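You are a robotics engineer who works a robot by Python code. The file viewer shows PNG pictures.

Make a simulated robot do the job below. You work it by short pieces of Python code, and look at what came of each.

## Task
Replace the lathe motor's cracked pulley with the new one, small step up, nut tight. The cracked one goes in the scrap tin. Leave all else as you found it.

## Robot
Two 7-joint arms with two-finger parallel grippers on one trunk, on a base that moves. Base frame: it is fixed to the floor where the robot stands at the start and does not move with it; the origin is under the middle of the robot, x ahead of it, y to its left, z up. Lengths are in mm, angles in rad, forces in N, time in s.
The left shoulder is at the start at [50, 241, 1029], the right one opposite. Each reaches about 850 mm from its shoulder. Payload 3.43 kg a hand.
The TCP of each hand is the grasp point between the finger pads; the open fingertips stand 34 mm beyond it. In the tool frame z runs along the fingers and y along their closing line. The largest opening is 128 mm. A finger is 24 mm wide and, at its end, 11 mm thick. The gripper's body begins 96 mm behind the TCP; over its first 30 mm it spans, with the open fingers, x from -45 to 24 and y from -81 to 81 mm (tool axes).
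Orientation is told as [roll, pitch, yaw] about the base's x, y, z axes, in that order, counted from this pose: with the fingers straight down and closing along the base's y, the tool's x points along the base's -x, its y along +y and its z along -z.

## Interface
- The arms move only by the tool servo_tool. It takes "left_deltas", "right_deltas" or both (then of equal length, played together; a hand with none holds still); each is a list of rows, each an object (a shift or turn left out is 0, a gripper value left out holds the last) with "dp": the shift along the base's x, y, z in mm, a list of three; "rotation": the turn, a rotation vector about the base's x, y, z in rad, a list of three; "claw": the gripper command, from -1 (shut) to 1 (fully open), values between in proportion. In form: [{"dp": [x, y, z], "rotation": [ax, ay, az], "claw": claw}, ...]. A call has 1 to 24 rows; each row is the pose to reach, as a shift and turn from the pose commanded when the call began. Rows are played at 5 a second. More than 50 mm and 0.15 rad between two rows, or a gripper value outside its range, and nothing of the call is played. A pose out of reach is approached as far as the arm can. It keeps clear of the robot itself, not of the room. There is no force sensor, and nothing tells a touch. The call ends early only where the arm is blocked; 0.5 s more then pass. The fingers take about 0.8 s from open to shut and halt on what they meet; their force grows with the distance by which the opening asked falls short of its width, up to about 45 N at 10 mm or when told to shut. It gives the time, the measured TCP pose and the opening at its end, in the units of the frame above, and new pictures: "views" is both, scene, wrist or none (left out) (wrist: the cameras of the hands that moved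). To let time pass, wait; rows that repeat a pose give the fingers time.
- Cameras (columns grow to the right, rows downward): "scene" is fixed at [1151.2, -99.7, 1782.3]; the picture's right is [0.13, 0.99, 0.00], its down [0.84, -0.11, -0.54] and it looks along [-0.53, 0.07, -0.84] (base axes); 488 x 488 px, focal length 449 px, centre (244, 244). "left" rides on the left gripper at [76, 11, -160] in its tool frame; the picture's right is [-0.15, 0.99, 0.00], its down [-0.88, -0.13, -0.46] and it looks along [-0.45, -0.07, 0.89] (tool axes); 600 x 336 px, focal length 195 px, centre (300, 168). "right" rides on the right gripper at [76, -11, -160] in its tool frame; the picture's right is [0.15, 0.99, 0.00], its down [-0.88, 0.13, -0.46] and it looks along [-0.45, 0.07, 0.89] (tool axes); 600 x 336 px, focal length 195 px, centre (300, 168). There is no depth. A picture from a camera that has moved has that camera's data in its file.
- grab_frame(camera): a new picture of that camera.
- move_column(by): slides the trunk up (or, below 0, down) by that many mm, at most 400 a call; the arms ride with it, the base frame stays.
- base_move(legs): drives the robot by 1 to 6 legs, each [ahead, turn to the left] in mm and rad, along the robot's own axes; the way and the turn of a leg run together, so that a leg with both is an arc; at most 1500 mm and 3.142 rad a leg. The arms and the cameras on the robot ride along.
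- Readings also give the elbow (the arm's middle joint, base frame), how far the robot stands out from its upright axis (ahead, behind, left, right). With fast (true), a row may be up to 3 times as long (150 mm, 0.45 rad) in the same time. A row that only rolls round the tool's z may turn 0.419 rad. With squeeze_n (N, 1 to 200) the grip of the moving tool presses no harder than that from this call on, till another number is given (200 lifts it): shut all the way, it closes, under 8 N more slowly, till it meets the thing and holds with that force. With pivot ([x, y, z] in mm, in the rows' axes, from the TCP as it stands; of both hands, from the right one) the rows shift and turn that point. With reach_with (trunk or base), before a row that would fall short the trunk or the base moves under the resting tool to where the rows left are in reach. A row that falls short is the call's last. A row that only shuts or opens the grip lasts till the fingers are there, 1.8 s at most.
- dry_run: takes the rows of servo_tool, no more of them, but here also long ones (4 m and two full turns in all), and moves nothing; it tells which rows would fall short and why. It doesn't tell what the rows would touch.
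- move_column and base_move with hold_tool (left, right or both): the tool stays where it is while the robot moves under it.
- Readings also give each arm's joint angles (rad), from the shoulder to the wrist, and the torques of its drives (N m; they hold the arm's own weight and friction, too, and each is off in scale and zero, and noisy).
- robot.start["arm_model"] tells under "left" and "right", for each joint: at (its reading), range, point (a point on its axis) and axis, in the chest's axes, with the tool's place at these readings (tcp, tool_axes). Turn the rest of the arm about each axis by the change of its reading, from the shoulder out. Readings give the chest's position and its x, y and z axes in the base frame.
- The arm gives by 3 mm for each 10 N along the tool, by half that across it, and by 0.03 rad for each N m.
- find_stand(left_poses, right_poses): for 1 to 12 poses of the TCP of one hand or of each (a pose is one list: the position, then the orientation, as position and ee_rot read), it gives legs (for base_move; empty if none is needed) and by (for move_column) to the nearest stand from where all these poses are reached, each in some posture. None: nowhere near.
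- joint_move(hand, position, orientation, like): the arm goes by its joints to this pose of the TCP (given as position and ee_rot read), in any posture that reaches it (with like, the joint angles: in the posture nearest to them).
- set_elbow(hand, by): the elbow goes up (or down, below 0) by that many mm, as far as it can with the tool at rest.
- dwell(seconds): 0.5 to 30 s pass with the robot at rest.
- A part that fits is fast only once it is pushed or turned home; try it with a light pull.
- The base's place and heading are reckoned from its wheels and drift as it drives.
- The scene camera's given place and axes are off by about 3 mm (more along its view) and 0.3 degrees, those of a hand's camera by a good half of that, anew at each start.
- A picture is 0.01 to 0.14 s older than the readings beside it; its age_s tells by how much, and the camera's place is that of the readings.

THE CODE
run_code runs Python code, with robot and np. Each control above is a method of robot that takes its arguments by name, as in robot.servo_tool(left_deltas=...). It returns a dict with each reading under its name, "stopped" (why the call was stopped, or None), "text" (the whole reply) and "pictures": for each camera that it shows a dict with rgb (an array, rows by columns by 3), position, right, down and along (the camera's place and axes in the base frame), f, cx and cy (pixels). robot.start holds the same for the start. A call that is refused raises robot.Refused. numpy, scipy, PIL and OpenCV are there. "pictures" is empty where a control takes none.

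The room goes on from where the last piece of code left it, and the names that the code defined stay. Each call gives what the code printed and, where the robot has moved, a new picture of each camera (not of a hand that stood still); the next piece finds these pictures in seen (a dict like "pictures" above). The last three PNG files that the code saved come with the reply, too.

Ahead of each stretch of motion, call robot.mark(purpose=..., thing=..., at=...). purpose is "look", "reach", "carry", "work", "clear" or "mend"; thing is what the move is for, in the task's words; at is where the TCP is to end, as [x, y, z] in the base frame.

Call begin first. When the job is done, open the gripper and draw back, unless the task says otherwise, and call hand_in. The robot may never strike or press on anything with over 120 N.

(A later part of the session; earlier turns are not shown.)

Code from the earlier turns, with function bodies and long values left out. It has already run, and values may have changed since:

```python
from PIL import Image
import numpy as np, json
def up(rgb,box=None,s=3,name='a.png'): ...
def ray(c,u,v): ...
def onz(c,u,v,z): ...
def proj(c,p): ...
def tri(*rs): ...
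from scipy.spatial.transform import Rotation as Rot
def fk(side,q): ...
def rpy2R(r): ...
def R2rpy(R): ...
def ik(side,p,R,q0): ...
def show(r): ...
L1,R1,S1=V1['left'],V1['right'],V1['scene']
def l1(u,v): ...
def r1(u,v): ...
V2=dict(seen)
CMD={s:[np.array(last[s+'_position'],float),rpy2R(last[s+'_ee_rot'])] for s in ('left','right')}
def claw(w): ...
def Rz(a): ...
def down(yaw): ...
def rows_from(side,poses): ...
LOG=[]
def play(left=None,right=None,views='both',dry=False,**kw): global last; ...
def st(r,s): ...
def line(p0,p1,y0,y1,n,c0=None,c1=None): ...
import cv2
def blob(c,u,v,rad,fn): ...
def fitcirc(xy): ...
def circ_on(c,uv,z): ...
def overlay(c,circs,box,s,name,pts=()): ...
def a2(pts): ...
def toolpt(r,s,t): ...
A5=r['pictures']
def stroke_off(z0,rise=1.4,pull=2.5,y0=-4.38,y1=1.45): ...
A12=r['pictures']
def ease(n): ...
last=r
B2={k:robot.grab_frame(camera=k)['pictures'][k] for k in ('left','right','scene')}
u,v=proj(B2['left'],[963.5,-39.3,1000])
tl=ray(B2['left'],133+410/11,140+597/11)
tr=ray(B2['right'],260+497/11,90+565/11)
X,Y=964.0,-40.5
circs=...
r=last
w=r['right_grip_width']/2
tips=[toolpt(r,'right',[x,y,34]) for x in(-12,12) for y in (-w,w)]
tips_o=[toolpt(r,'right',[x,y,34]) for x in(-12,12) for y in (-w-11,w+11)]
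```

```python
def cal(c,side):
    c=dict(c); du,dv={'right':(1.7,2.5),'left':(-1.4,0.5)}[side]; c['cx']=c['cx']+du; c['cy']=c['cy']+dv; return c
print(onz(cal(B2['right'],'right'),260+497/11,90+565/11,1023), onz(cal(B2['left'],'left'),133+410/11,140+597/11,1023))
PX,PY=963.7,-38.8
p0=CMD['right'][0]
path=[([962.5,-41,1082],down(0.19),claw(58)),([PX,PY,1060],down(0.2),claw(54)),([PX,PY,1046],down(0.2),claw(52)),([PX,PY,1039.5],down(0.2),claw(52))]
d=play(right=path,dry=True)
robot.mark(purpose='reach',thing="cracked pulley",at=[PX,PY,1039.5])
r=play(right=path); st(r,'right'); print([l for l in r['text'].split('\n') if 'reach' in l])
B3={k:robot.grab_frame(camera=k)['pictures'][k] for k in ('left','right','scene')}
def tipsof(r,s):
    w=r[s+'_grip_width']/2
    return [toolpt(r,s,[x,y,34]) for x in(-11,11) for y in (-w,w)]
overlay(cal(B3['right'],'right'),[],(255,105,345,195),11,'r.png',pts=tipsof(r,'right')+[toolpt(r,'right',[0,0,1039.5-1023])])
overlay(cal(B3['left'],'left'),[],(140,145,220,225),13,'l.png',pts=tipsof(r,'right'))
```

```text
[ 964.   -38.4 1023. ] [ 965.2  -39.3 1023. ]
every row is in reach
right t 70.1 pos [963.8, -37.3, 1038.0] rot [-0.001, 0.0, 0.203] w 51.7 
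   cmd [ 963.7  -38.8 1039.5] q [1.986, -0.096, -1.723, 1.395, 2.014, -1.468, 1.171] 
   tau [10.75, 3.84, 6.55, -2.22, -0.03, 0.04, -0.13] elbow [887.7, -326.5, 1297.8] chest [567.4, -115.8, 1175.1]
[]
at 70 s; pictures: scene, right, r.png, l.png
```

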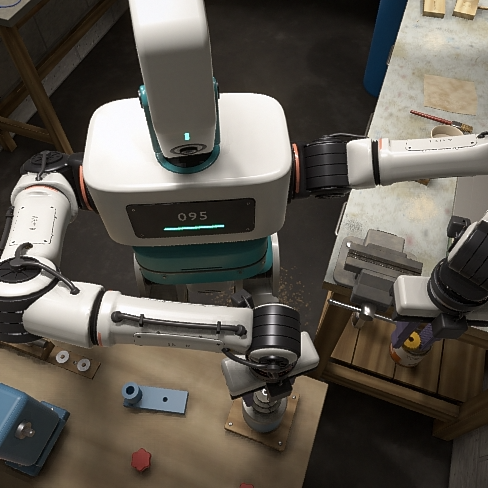

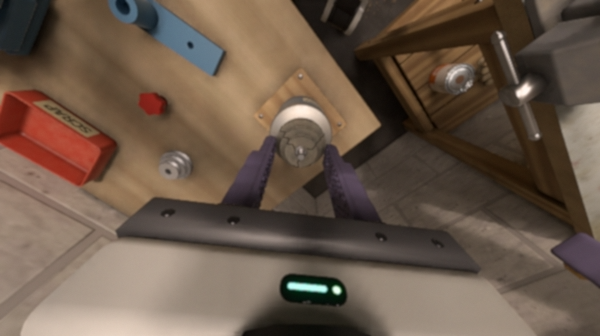

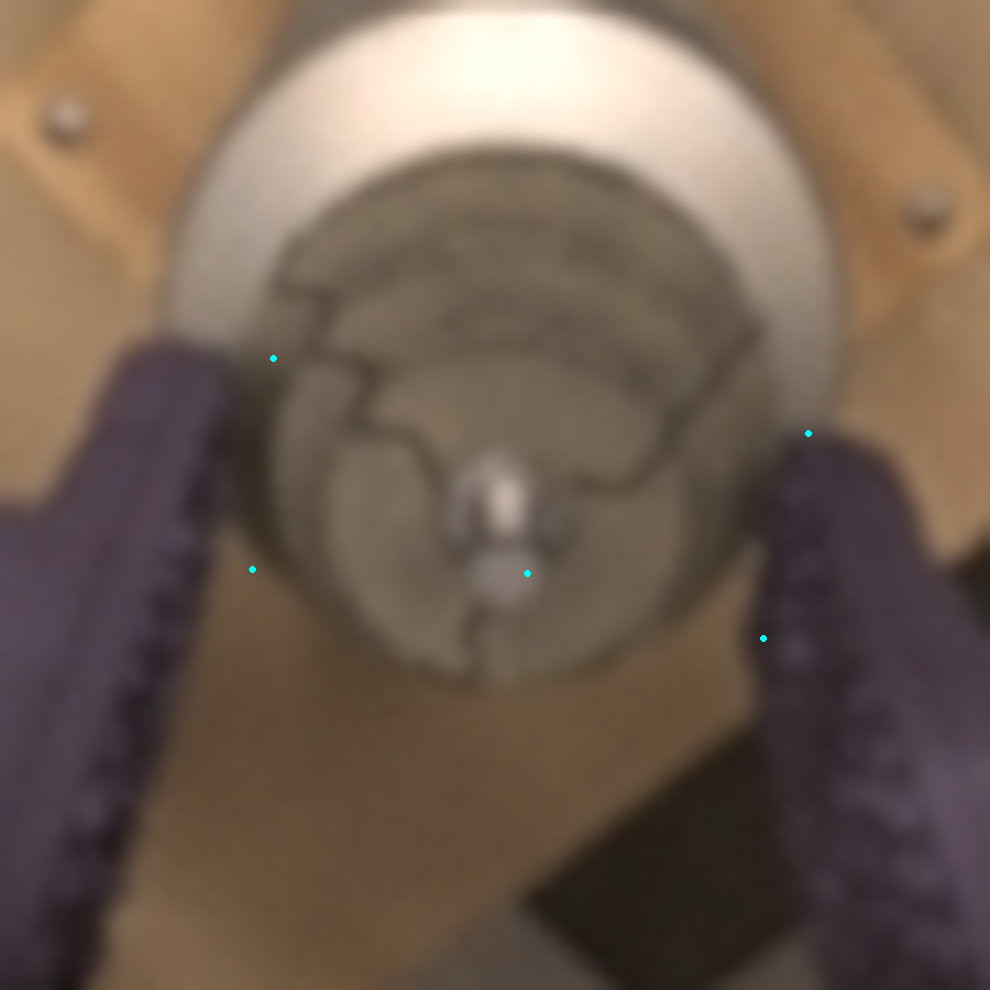

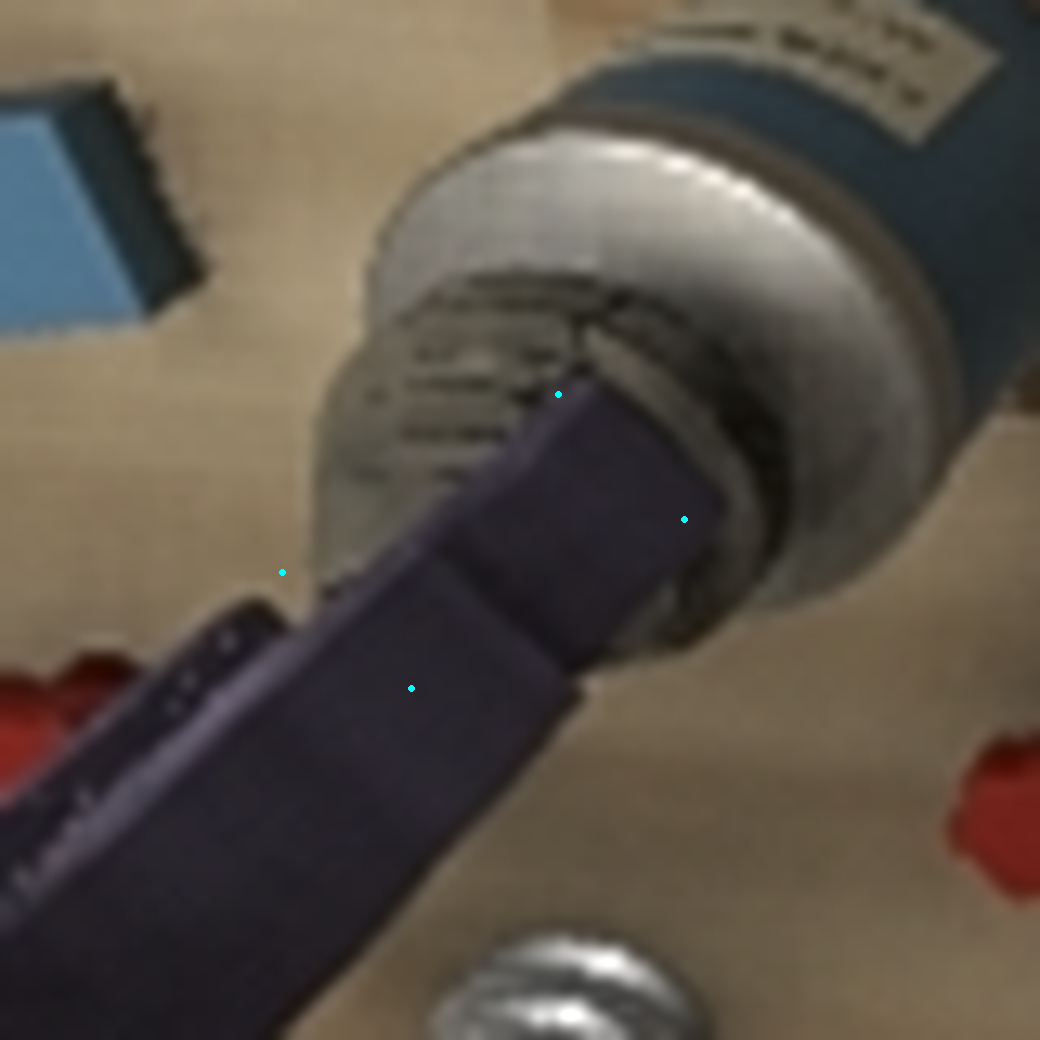

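```python
for rr in LOG:
    for s in ('left','right'):
        if s in rr['pictures']:
            c=rr['pictures'][s]; Rt=rpy2R(rr[s+'_ee_rot'])
            print(s,Rt.T@(c['position']-np.array(rr[s+'_position'])),np.round(Rt.T@c['along']*1000))
robot.mark(purpose='work',thing="cracked pulley",at=[PX,PY,1039.5])
r=play(right=[([PX,PY,1039.5],down(0.2),-1.0)],squeeze_n=32); st(r,'right')
B4={k:robot.grab_frame(camera=k)['pictures'][k] for k in ('left','right','scene')}; B4r=r
up(B4['right']['rgb'],(255,105,345,195),11,'r.png')
up(B4['left']['rgb'],(140,145,220,225),13,'l.png')
```

```text
left [  76.1   12.3 -159.8] [-451.  -64.  890.]
left [  77.3   12.2 -159.8] [-451.  -64.  890.]
left [  75.8   10.4 -159.2] [-452.  -69.  889.]
left [  75.1   11.5 -159.3] [-449.  -68.  891.]
left [  74.4   11.4 -158.7] [-451.  -66.  890.]
left [  74.2   11.5 -158.7] [-450.  -67.  891.]
left [  76.1   11.2 -158.9] [-450.  -68.  890.]
left [  76.6   11.5 -160.4] [-451.  -66.  890.]
left [  75.4   10.7 -158.2] [-450.  -65.  891.]
left [  75.7    9.6 -160. ] [-451.  -64.  890.]
left [  74.7   11.4 -158.2] [-448.  -65.  891.]
left [  74.8   10.8 -158.3] [-452.  -66.  890.]
left [  76.2   11.1 -159.6] [-452.  -66.  890.]
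right [  74.8  -11.8 -162.5] [-451.   63.  890.]
right [  75.7  -12.3 -162.2] [-451.   66.  890.]
right t 71.6 pos [963.8, -37.2, 1039.4] rot [0.005, -0.001, 0.202] w 33.2 
   cmd [ 963.7  -38.8 1039.5] q [1.988, -0.091, -1.719, 1.398, 2.014, -1.464, 1.171] 
   tau [10.89, 4.5, 5.94, -1.43, 0.0, -0.51, -0.05] elbow [887.4, -328.5, 1298.6] chest [567.4, -115.6, 1175.1]
at 72 s; pictures: scene, right, r.png, l.png
```

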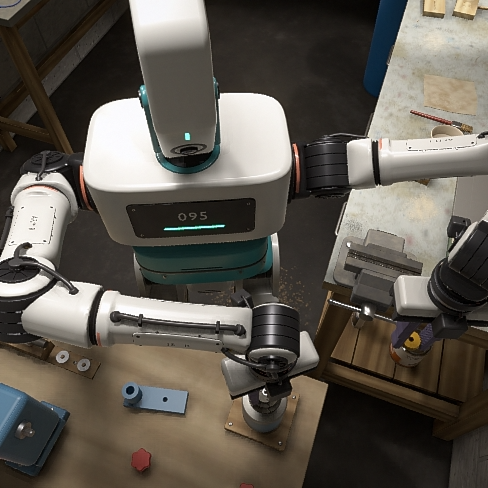

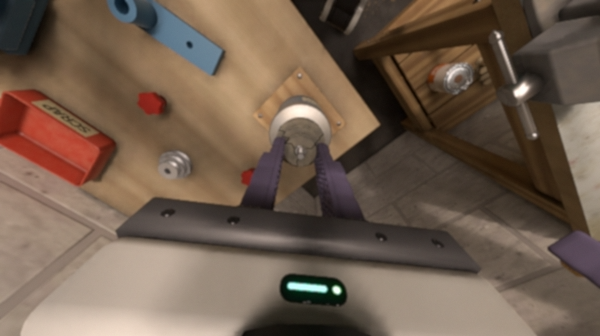

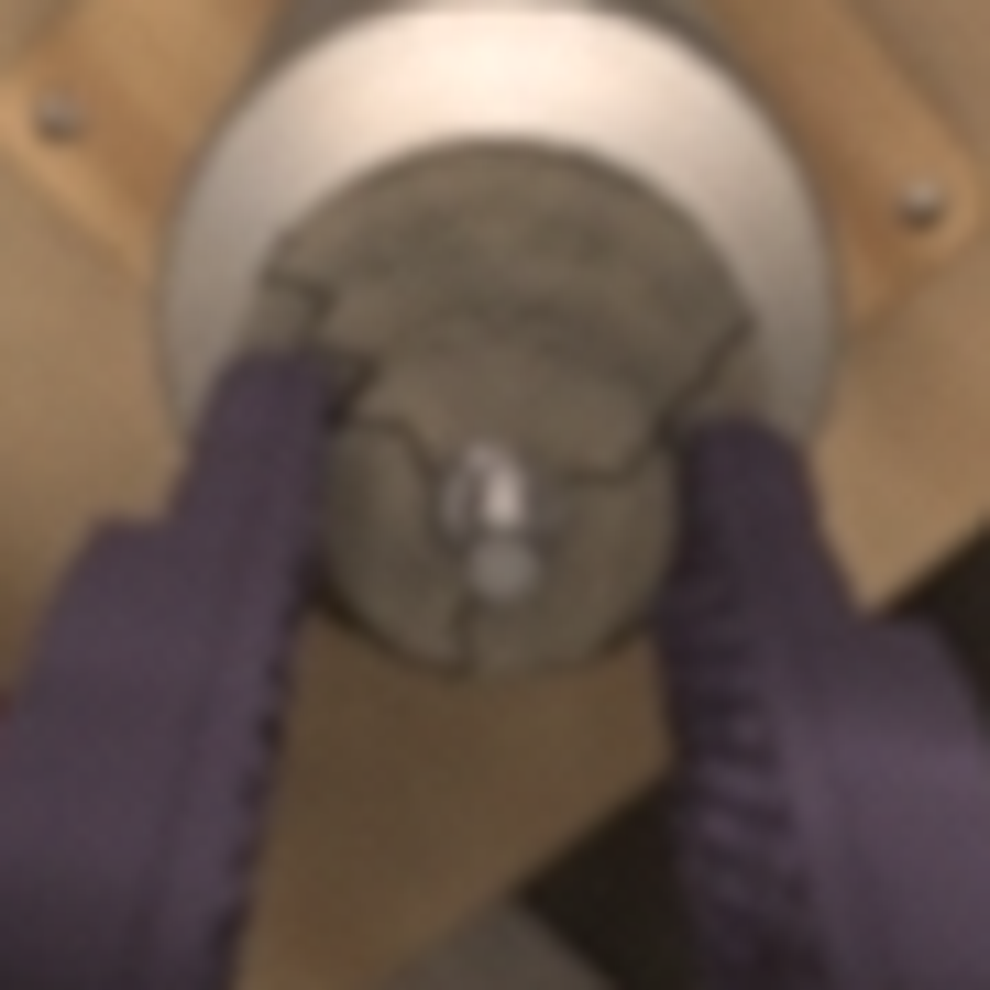

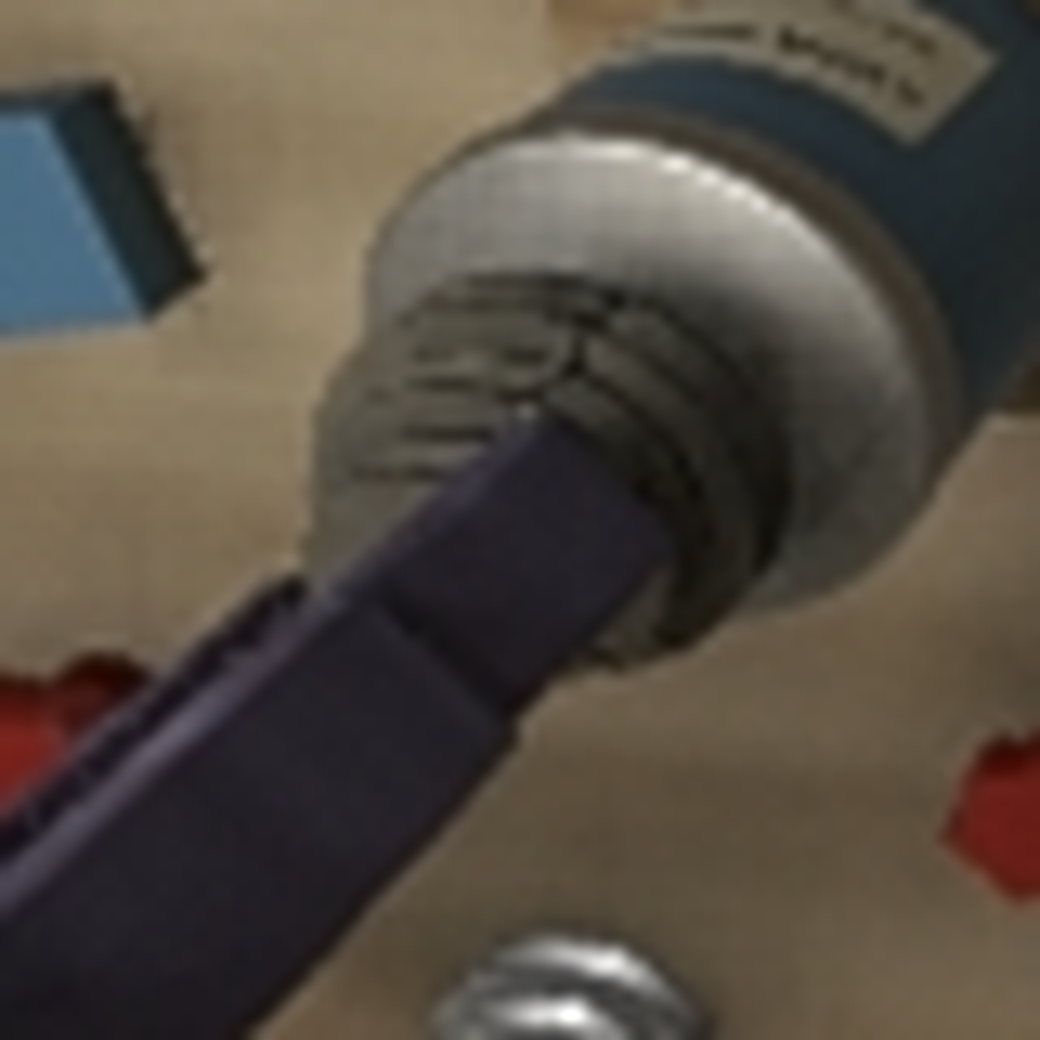

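```python
robot.mark(purpose='work',thing="cracked pulley",at=[PX,PY,1092])
r=play(right=[([PX,PY,z],down(0.2),None) for z in (1043,1050,1060,1071,1082,1092)]); st(r,'right')
B5={k:robot.grab_frame(camera=k)['pictures'][k] for k in ('left','right','scene')}; B5r=r
up(B5['right']['rgb'],(255,105,345,195),11,'r.png')
up(B5['left']['rgb'],(130,145,220,235),12,'l.png')
```

```text
right t 73.2 pos [962.0, -38.0, 1092.2] rot [0.0, 0.002, 0.203] w 33.2 
   cmd [ 963.7  -38.8 1092. ] q [2.072, -0.101, -1.662, 1.318, 2.089, -1.569, 1.131] 
   tau [11.49, 4.23, 6.74, -2.59, -0.05, 0.15, -0.03] elbow [876.0, -324.5, 1319.5] chest [567.8, -116.7, 1174.2]
at 73 s; pictures: scene, right, r.png, l.png
```

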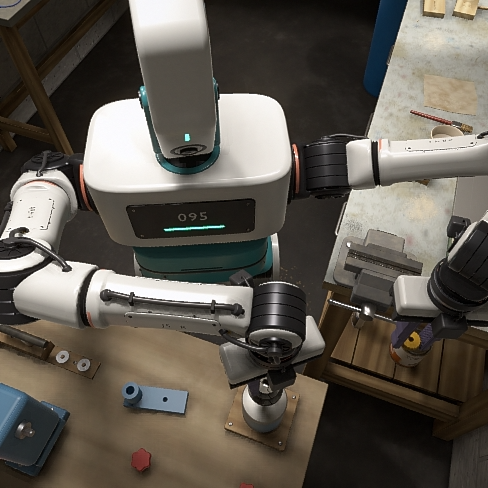

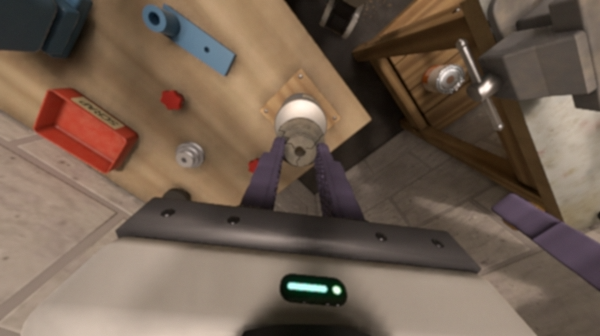

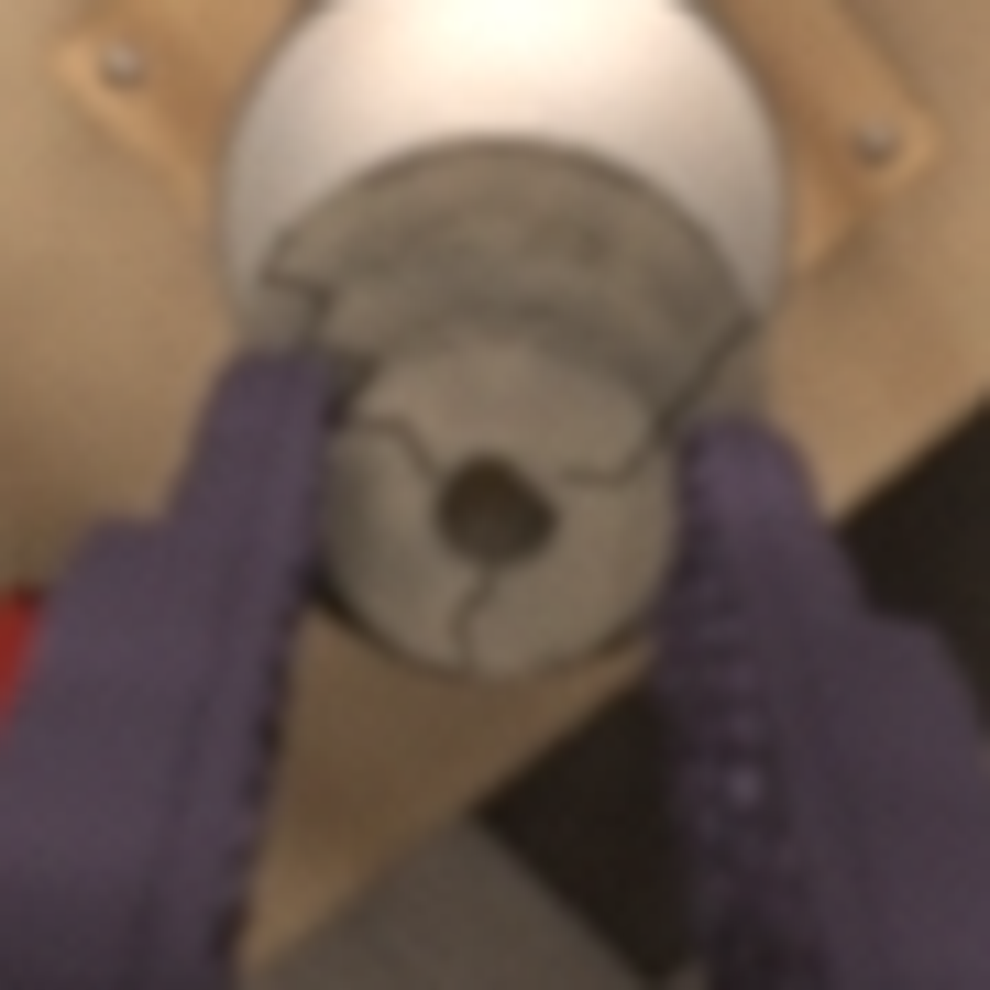

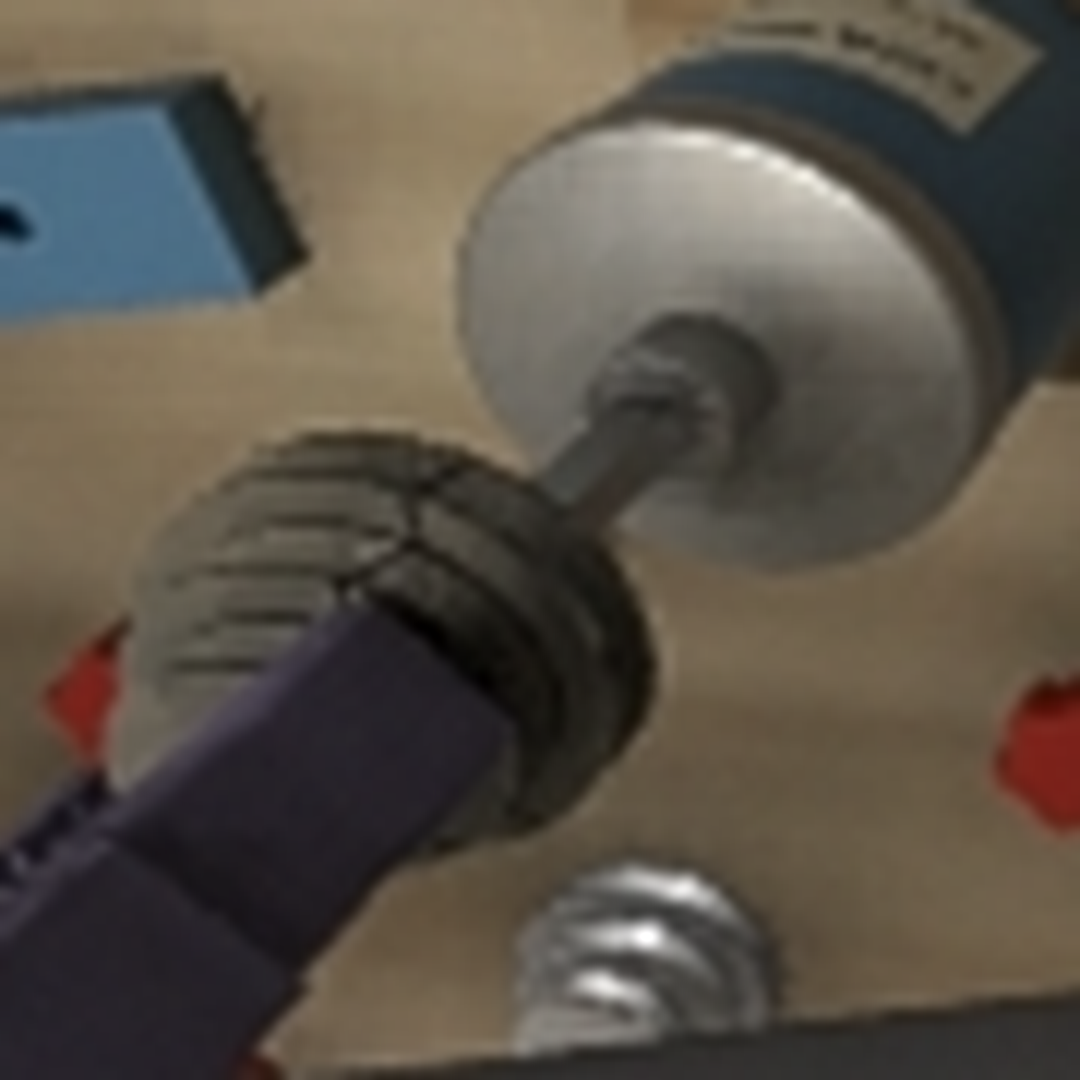

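```python
def avgframe(k,n=6):
    fs=[robot.grab_frame(camera=k)['pictures'][k] for _ in range(n)]
    c=dict(fs[0]); c['rgb']=np.mean([np.asarray(f['rgb'],float) for f in fs],0); return c
def rect(c,ctr,z,half=12,res=0.05):
    # top view, picture right = base +x, picture up = base +y
    g=np.arange(-half,half,res)+res/2
    Xg,Yg=np.meshgrid(ctr[0]+g,ctr[1]-g)
    Q=np.stack([Xg,Yg,np.full_like(Xg,z)],-1)-np.array(c['position'])
    zz=Q@c['along']; u=c['cx']+c['f']*(Q@c['right'])/zz-0.5; v=c['cy']+c['f']*(Q@c['down'])/zz-0.5
    return cv2.remap(np.asarray(c['rgb'],np.float32),u.astype('float32'),v.astype('float32'),cv2.INTER_CUBIC)
def stretch(a):
    g=a.mean(-1); lo,hi=np.percentile(g,[0.5,99.5]); return np.clip((g-lo)/(hi-lo)*255,0,255).astype('uint8')
RB5=avgframe('right',8); LB5=avgframe('left',4); SB5=avgframe('scene',4)
print('time',robot.grab_frame(camera='scene')['text'])
ctr=onz(RB5,255+497/11,105+512/11,1066); print(ctr)
a=rect(RB5,ctr,1066); 
b=rect(A12['left'],onz(A12['left'],265+465/13,85+550/13,1013),1013)
s=rect(B2['scene'],onz(B2['scene'],245+415/20,375+340/20,1013),1013)
Image.fromarray(np.hstack([stretch(a),stretch(b),stretch(s)])).save('d.png')
cr=cal(RB5,'right')
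print('tin',[onz(cr,u,v,880) for u,v in [(49,90),(138,135),(113,173),(35,130)]])
up(RB5['rgb'],(20,70,220,210),6,'r.png')
```

```text
time taken
[ 963.3  -36.9 1066. ]
tin [array([1073.9, -476.2,  880. ]), array([1107.7, -328.5,  880. ]), array([1217.2, -381.1,  880. ]), array([1166. , -517.4,  880. ])]
at 73 s; pictures: d.png, r.png
```

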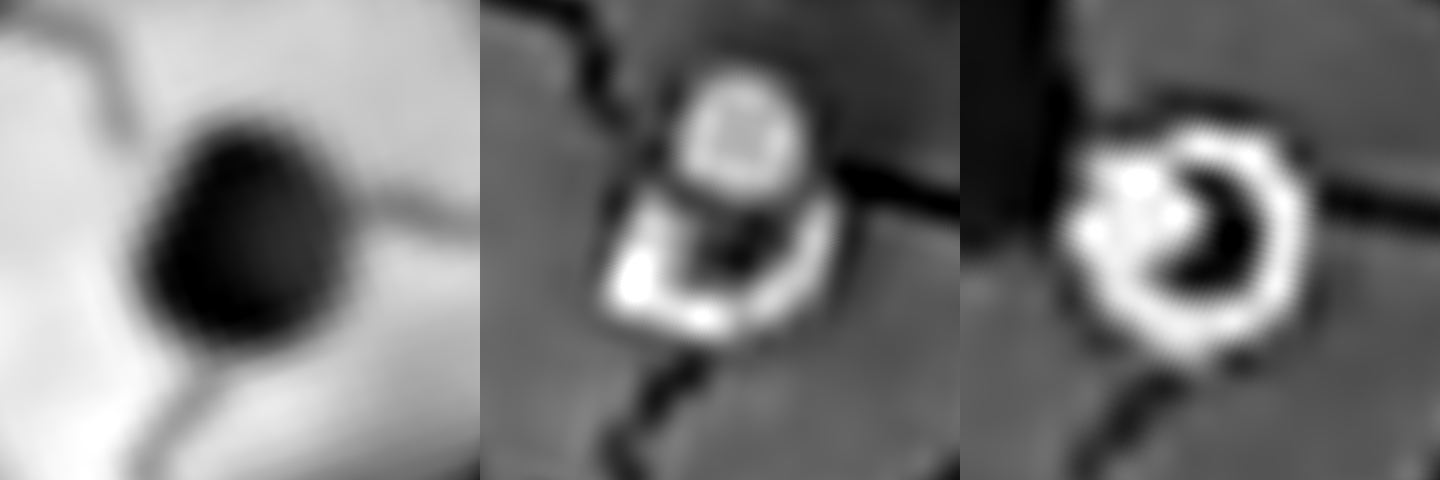

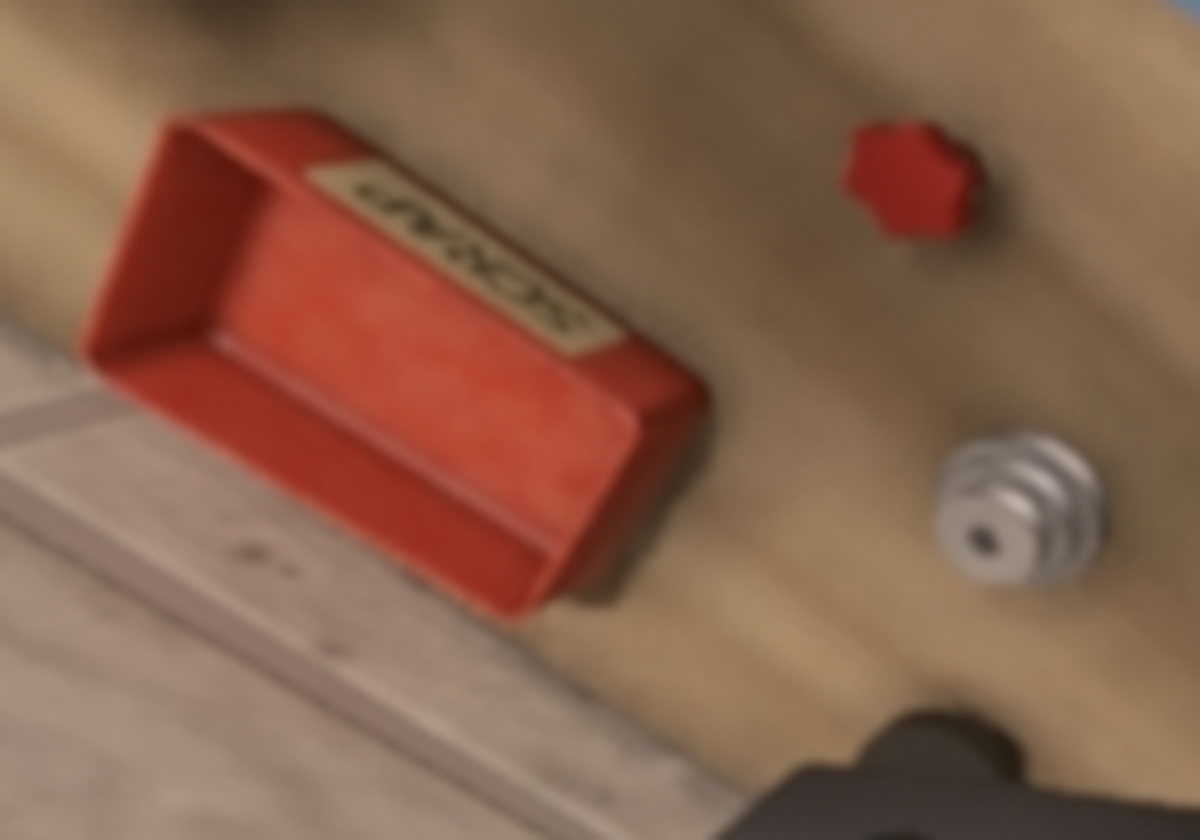

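```python
def rr_(u,v): return (20+u/6,70+v/6)
for z in (880,885,890,895): print(z,[onz(cr,*rr_(*p),z) for p in [(175,120),(640,420),(515,620),(85,355)]])
print('floor',[onz(cr,*rr_(*p),851) for p in [(315,108),(710,400),(215,338)]])
newtop=[ray(cr,*rr_(984,540)),ray(cal(A5['left'],'left'),30+812/8,227/8),ray(cal(L1,'left'),200+579/8,100+734/8)]
print('new',tri(*newtop))
for z in (880,883,886): print(z,[o+d*(z-o[2])/d[2] for o,d in newtop])
up(V2['left']['rgb'],(110,110,290,215),7,'l.png')
up(V2['right']['rgb'],(200,95,360,215),7,'r.png')
```

```text
880 [array([1073.8, -475.9,  880. ]), array([1126.5, -350. ,  880. ]), array([1223.4, -395.9,  880. ]), array([1164.6, -518.5,  880. ])]
885 [array([1071.4, -470.4,  885. ]), array([1123.3, -346.2,  885. ]), array([1219. , -391.4,  885. ]), array([1160.9, -512.4,  885. ])]
890 [array([1068.9, -464.9,  890. ]), array([1120.2, -342.3,  890. ]), array([1214.5, -387. ,  890. ]), array([1157.3, -506.3,  890. ])]
895 [array([1066.5, -459.3,  895. ]), array([1117. , -338.5,  895. ]), array([1210.1, -382.5,  895. ]), array([1153.6, -500.3,  895. ])]
floor [array([1068.7, -465.3,  851. ]), array([1128.2, -348.6,  851. ]), array([1163.4, -509.9,  851. ])]
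new (array([1126.1, -232.3,  892.7]), [1.8381769229072706, 3.16005313867626, 3.6675848694362263])
880 [array([1132.3, -238.7,  880. ]), array([1135.3, -240.7,  880. ]), array([1133.8, -233.4,  880. ])]
883 [array([1130.4, -237.3,  883. ]), array([1133.4, -239.5,  883. ]), array([1132.1, -232.3,  883. ])]
886 [array([1128.4, -235.9,  886. ]), array([1131.6, -238.3,  886. ]), array([1130.4, -231.1,  886. ])]
at 73 s; pictures: l.png, r.png
```

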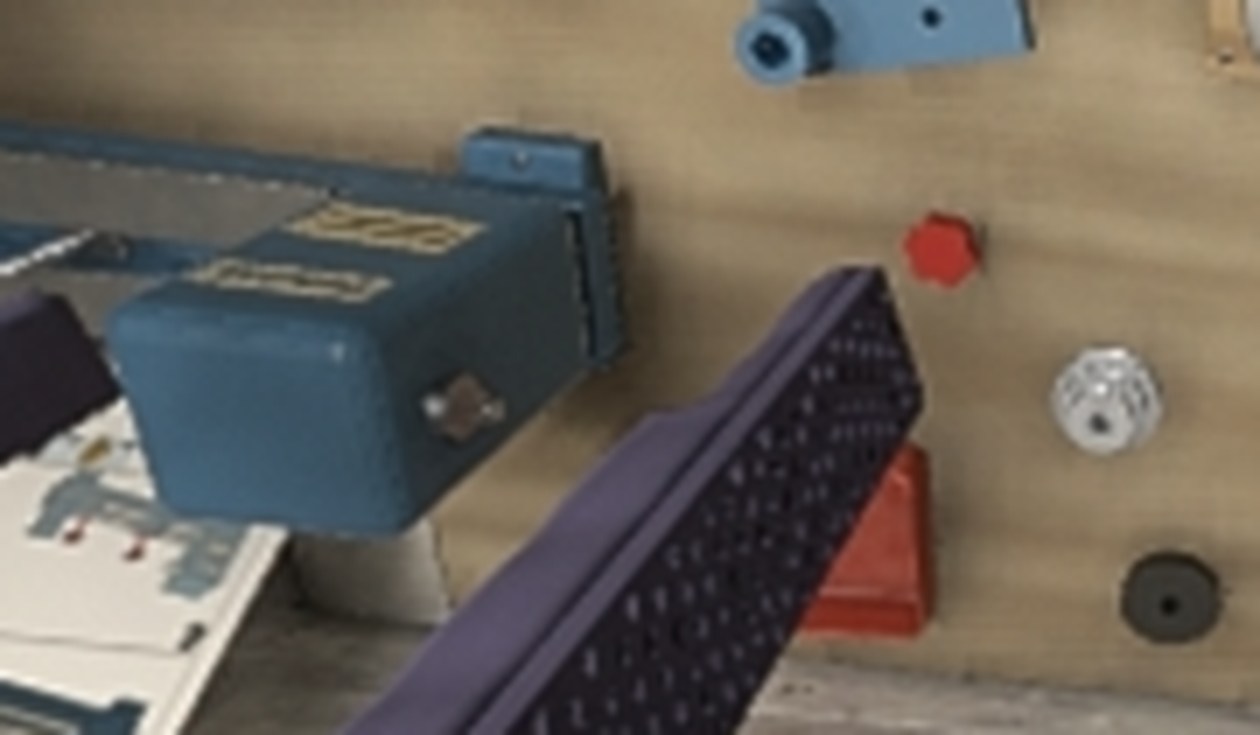

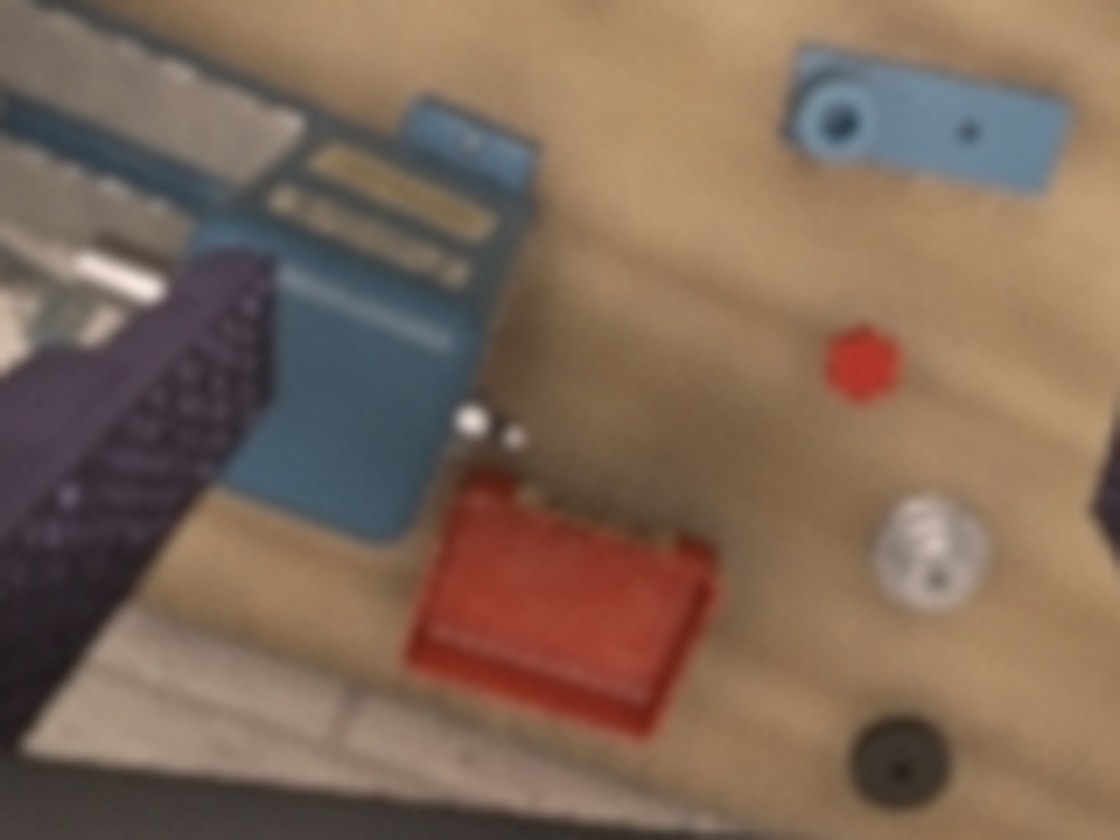

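```python
L2,R2=cal(V2['left'],'left'),cal(V2['right'],'right')
def l2(u,v): return ray(L2,110+u/7,110+v/7)
def r2(u,v): return ray(R2,200+u/7,95+v/7)
C0=np.array([925,104]); U=np.array([-0.46,-0.888]); N=np.array([0.888,-0.46])
def un(p): return np.array([(p[:2]-C0)@U,(p[:2]-C0)@N,p[2]])
for nm,a,b in [('near top',l2(350,345),r2(455,345)),('far top',l2(400,530),r2(395,540)),('spindle',l2(495,408),r2(513,436)),('foot',l2(520,158),r2(472,142))]:
    p,e=tri(a,b); print(nm,p,un(p),e)
for p in [(1070,-467),(1121,-344),(1216,-389),(1159,-509)]: print(un(np.array([*p,887.])))
TIN=np.array([1147,-417.]); print(un(np.r_[TIN,0]))
q0=np.array(last['right_joint angles'])
def tochest(p,R,r=None):
    r=r or last; A=np.array(r['chest axes']).T
    return A.T@(np.array(p)-np.array(r['chest position'])),A.T@R
def tobase(p,r=None):
    r=r or last; return np.array(r['chest axes']).T@p+np.array(r['chest position'])
q,e=ik('right',*tochest([*TIN,912],down(-0.4)),q0); print(q,e,[un(tobase(x)) for x in fk('right',q)[2][3:]])
play(right=[([*TIN,1092],down(-0.4),None),([*TIN,1000],down(-0.4),None),([*TIN,912],down(-0.4),None),([1131,-237,960],down(0),None),([1131,-237,909],down(0),None)],dry=True)
```

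```text
near top [ 932.9 -430.1 1048.7] [ 470.7  252.7 1048.7] [0.6824317750183909, 0.6824317750185094]
far top [1005.8 -462.5 1049.5] [ 465.9  332.4 1049.5] [2.049105041340485, 2.0491050413406775]
spindle [ 982.1 -422.  1014.1] [ 440.8  292.7 1014.1] [0.5969772537084133, 0.5969772537081783]
foot [ 905.3 -450.3  861.1] [501.3 237.5 861.1] [0.8264697919358603, 0.8264697919359083]
[440.3 391.4 887. ]
[307.7 380.1 887. ]
[303.9 485.2 887. ]
[436.7 489.8 887. ]
[360.5 436.8   0. ]
[ 1.7  0.5 -2.   1.1  1.9 -1.4  0.8] 0.0028486162158207133 [array([ 576.2,  236.1, 1207.9]), array([ 514.8,  310.9, 1192.5]), array([ 360.5,  436.8, 1148. ]), array([ 360.5,  436.7, 1093. ])]
every row is in reach
at 73 s; pictures: scene
```

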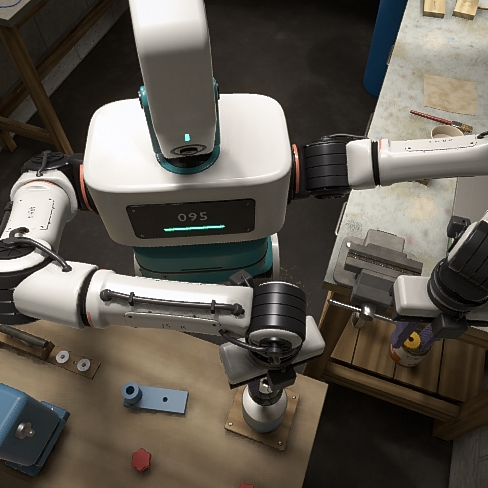

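```python
def bez(ctrl,n):
    ctrl=np.array(ctrl,float); t=np.linspace(0,1,400)
    from math import comb
    m=len(ctrl)-1
    pts=sum(comb(m,i)*((1-t)**(m-i)*t**i)[:,None]*ctrl[i] for i in range(m+1))
    s=np.r_[0,np.cumsum(np.linalg.norm(np.diff(pts,axis=0),axis=1))]
    k=np.arange(1,n+1)/n
    k=0.65*k+0.35*(0.5-0.5*np.cos(np.pi*k))
    return [np.array([np.interp(x*s[-1],s,pts[:,j]) for j in range(3)]) for x in k],k
def curve(side,ctrl,y0,y1,n,c0=None,c1=None):
    ps,k=bez([CMD[side][0]]+list(ctrl),n)
    return [(p,down(y0+(y1-y0)*s),None if c1 is None else c0+(c1-c0)*s) for p,s in zip(ps,k)]
path=curve('right',[[990,-95,1125],[1147,-417,1110],[1147,-417,975]],0.2,-0.4,13)
print([np.round(p[0]) for p in path])
robot.mark(purpose='carry',thing="cracked pulley to the scrap tin",at=[1147,-417,912])
r=play(right=path); st(r,'right'); print([l for l in r['text'].split('\n') if 'reach' in l])
C1=dict(r['pictures'])
overlay(cal(C1['right'],'right'),[(1147,-417,852,29,'lime')],(200,60,460,215),5,'r.png')
LC=avgframe('left',4); SC=avgframe('scene',4)
up(LC['rgb'],(150,145,220,215),14,'l.png')
up(SC['rgb'],(245,375,287,420),20,'s.png')
```

```text
[array([ 974.,  -61., 1100.]), array([ 988.,  -89., 1104.]), array([1003., -120., 1107.]), array([1020., -155., 1107.]), array([1038., -193., 1104.]), array([1057., -231., 1100.]), array([1076., -270., 1092.]), array([1094., -308., 1081.]), array([1111., -343., 1067.]), array([1126., -374., 1049.]), array([1138., -398., 1027.]), array([1145., -413., 1001.]), array([1147., -417.,  975.])]
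right t 76.4 pos [1146.8, -417.3, 973.5] rot [0.001, 0.004, -0.398] w 33.2 
   cmd [1147. -417.  975.] q [1.813, 0.536, -1.936, 1.054, 1.874, -1.475, 0.801] 
   tau [15.34, -0.6, 6.44, -1.53, -0.03, -0.04, 0.0] elbow [865.0, -517.6, 1234.1] chest [567.7, -116.6, 1174.4]
[]
at 76 s; pictures: scene, right, r.png, l.png, s.png
```

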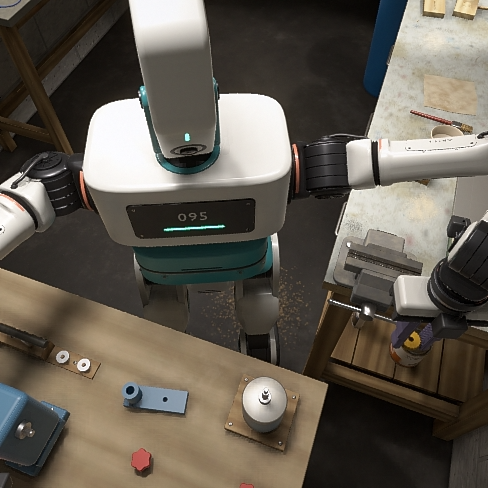

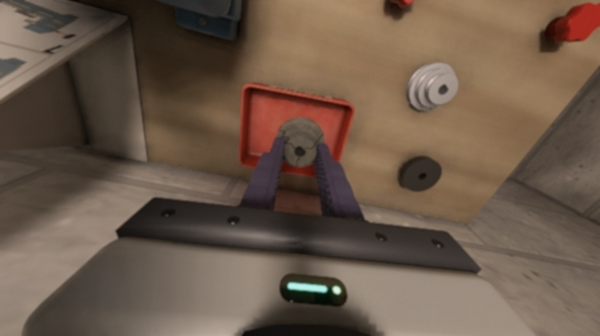

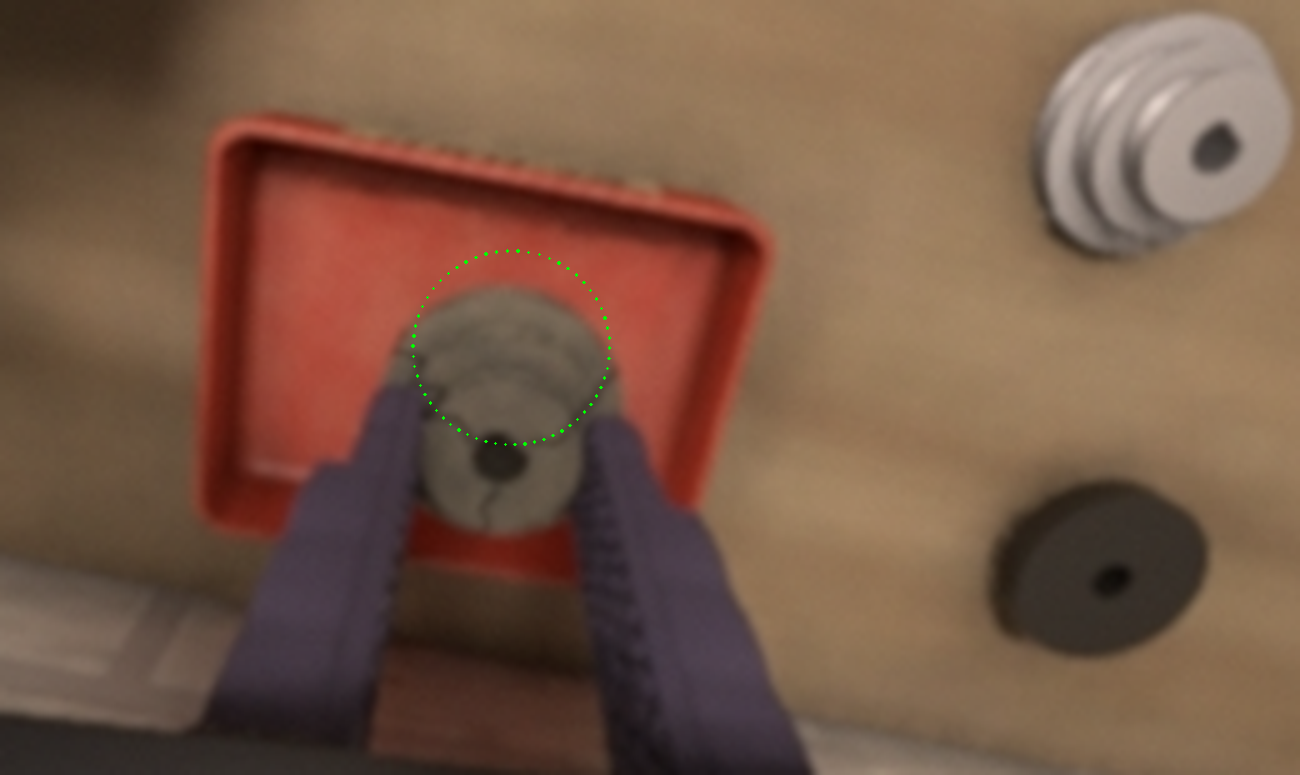

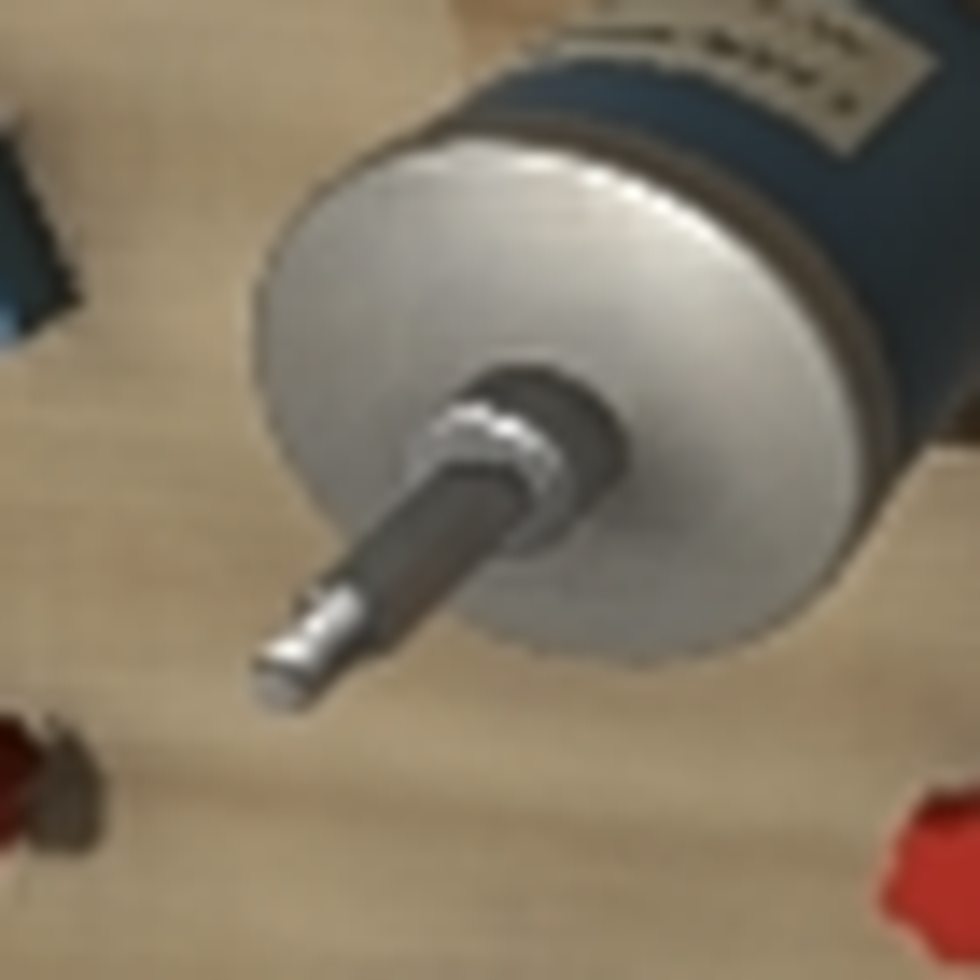

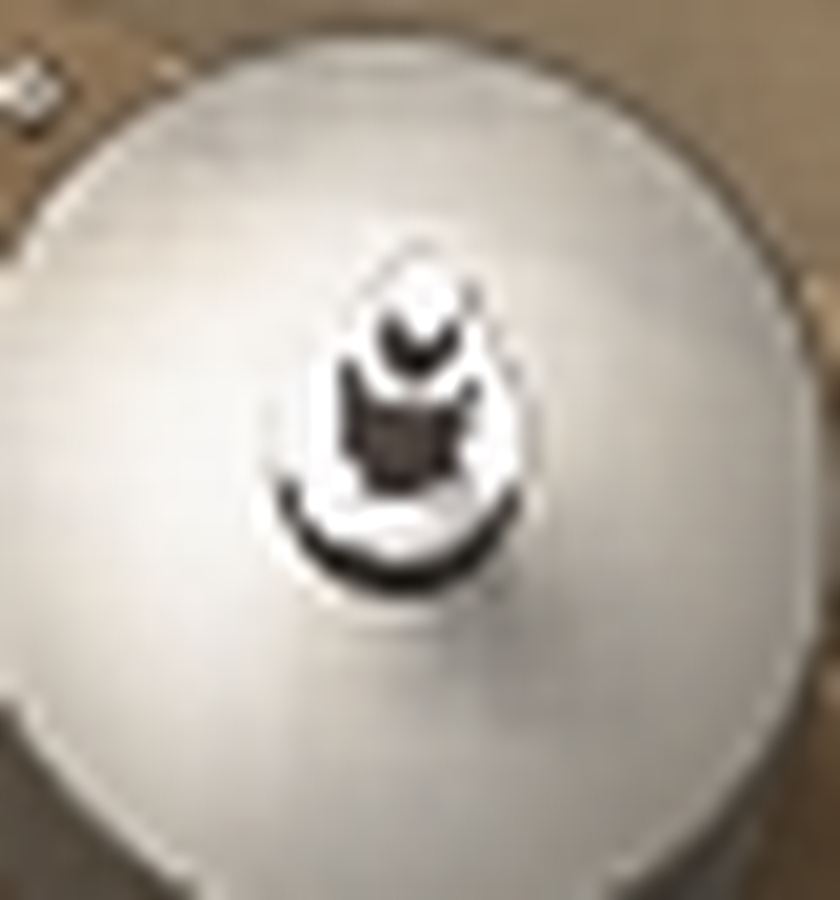

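```python
RC1=avgframe('right',8); c1r=cal(RC1,'right')
print('new top',tri(ray(c1r,200+1217/5,60+147/5),ray(cr,*rr_(984,540))))
print('tin floor corner',tri(ray(c1r,200+245/5,60+468/5),ray(cr,*rr_(215,338))))
print('rim',tri(ray(c1r,200+228/5,60+130/5),ray(cr,*rr_(175,120))),tri(ray(c1r,200+760/5,60+232/5),ray(cr,*rr_(640,420))))
def jac(side,q,r):
    p,R,_=fk(side,q); J=np.zeros((6,7))
    for i in range(7):
        qq=np.array(q,float); qq[i]+=1e-5; p2,R2,_=fk(side,qq)
        J[:3,i]=(p2-p)/1e-5/1000; J[3:,i]=Rot.from_matrix(R2@R.T).as_rotvec()/1e-5
    return J
def wrench(side,r,r0):
    J=jac(side,r[side+'_joint angles'],r); dt=np.array(r[side+'_joint torques'])-np.array(r0[side+'_joint torques'])
    w=np.linalg.lstsq(J.T,dt,rcond=None)[0]; A=np.array(r['chest axes']).T
    return A@w[:3],np.round(A@w[3:],2)
free=last
r=play(right=[([1147,-417,z],down(-0.4),None) for z in (952,932,920,914)]); st(r,'right'); print(wrench('right',r,free))
up(r['pictures']['right']['rgb'],(200,60,460,215),5,'r.png')
```

```text
new top (array([1132.2, -238. ,  881.4]), [0.6524324066400848, 0.6524324066398335])
tin floor corner (array([1160.8, -505.5,  855. ]), [0.08432889530179422, 0.08432889530166206])
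rim (array([1069.7, -465.7,  889. ]), [0.3894931896856116, 0.3894931896855708]) (array([1124.6, -347.7,  883.1]), [0.07449127393894955, 0.07449127393891551])
right t 77.6 pos [1147.0, -415.3, 914.9] rot [0.001, 0.004, -0.398] w 33.2 
   cmd [1147. -417.  914.] q [1.705, 0.532, -1.934, 1.056, 1.822, -1.379, 0.813] 
   tau [14.68, -0.15, 5.91, -1.65, 0.02, -0.16, -0.12] elbow [869.3, -515.4, 1204.7] chest [567.7, -116.6, 1174.4]
(array([ 0.4, -1.1, -1. ]), array([0.2, 0.2, 0.1]))
at 78 s; pictures: scene, right, r.png
```

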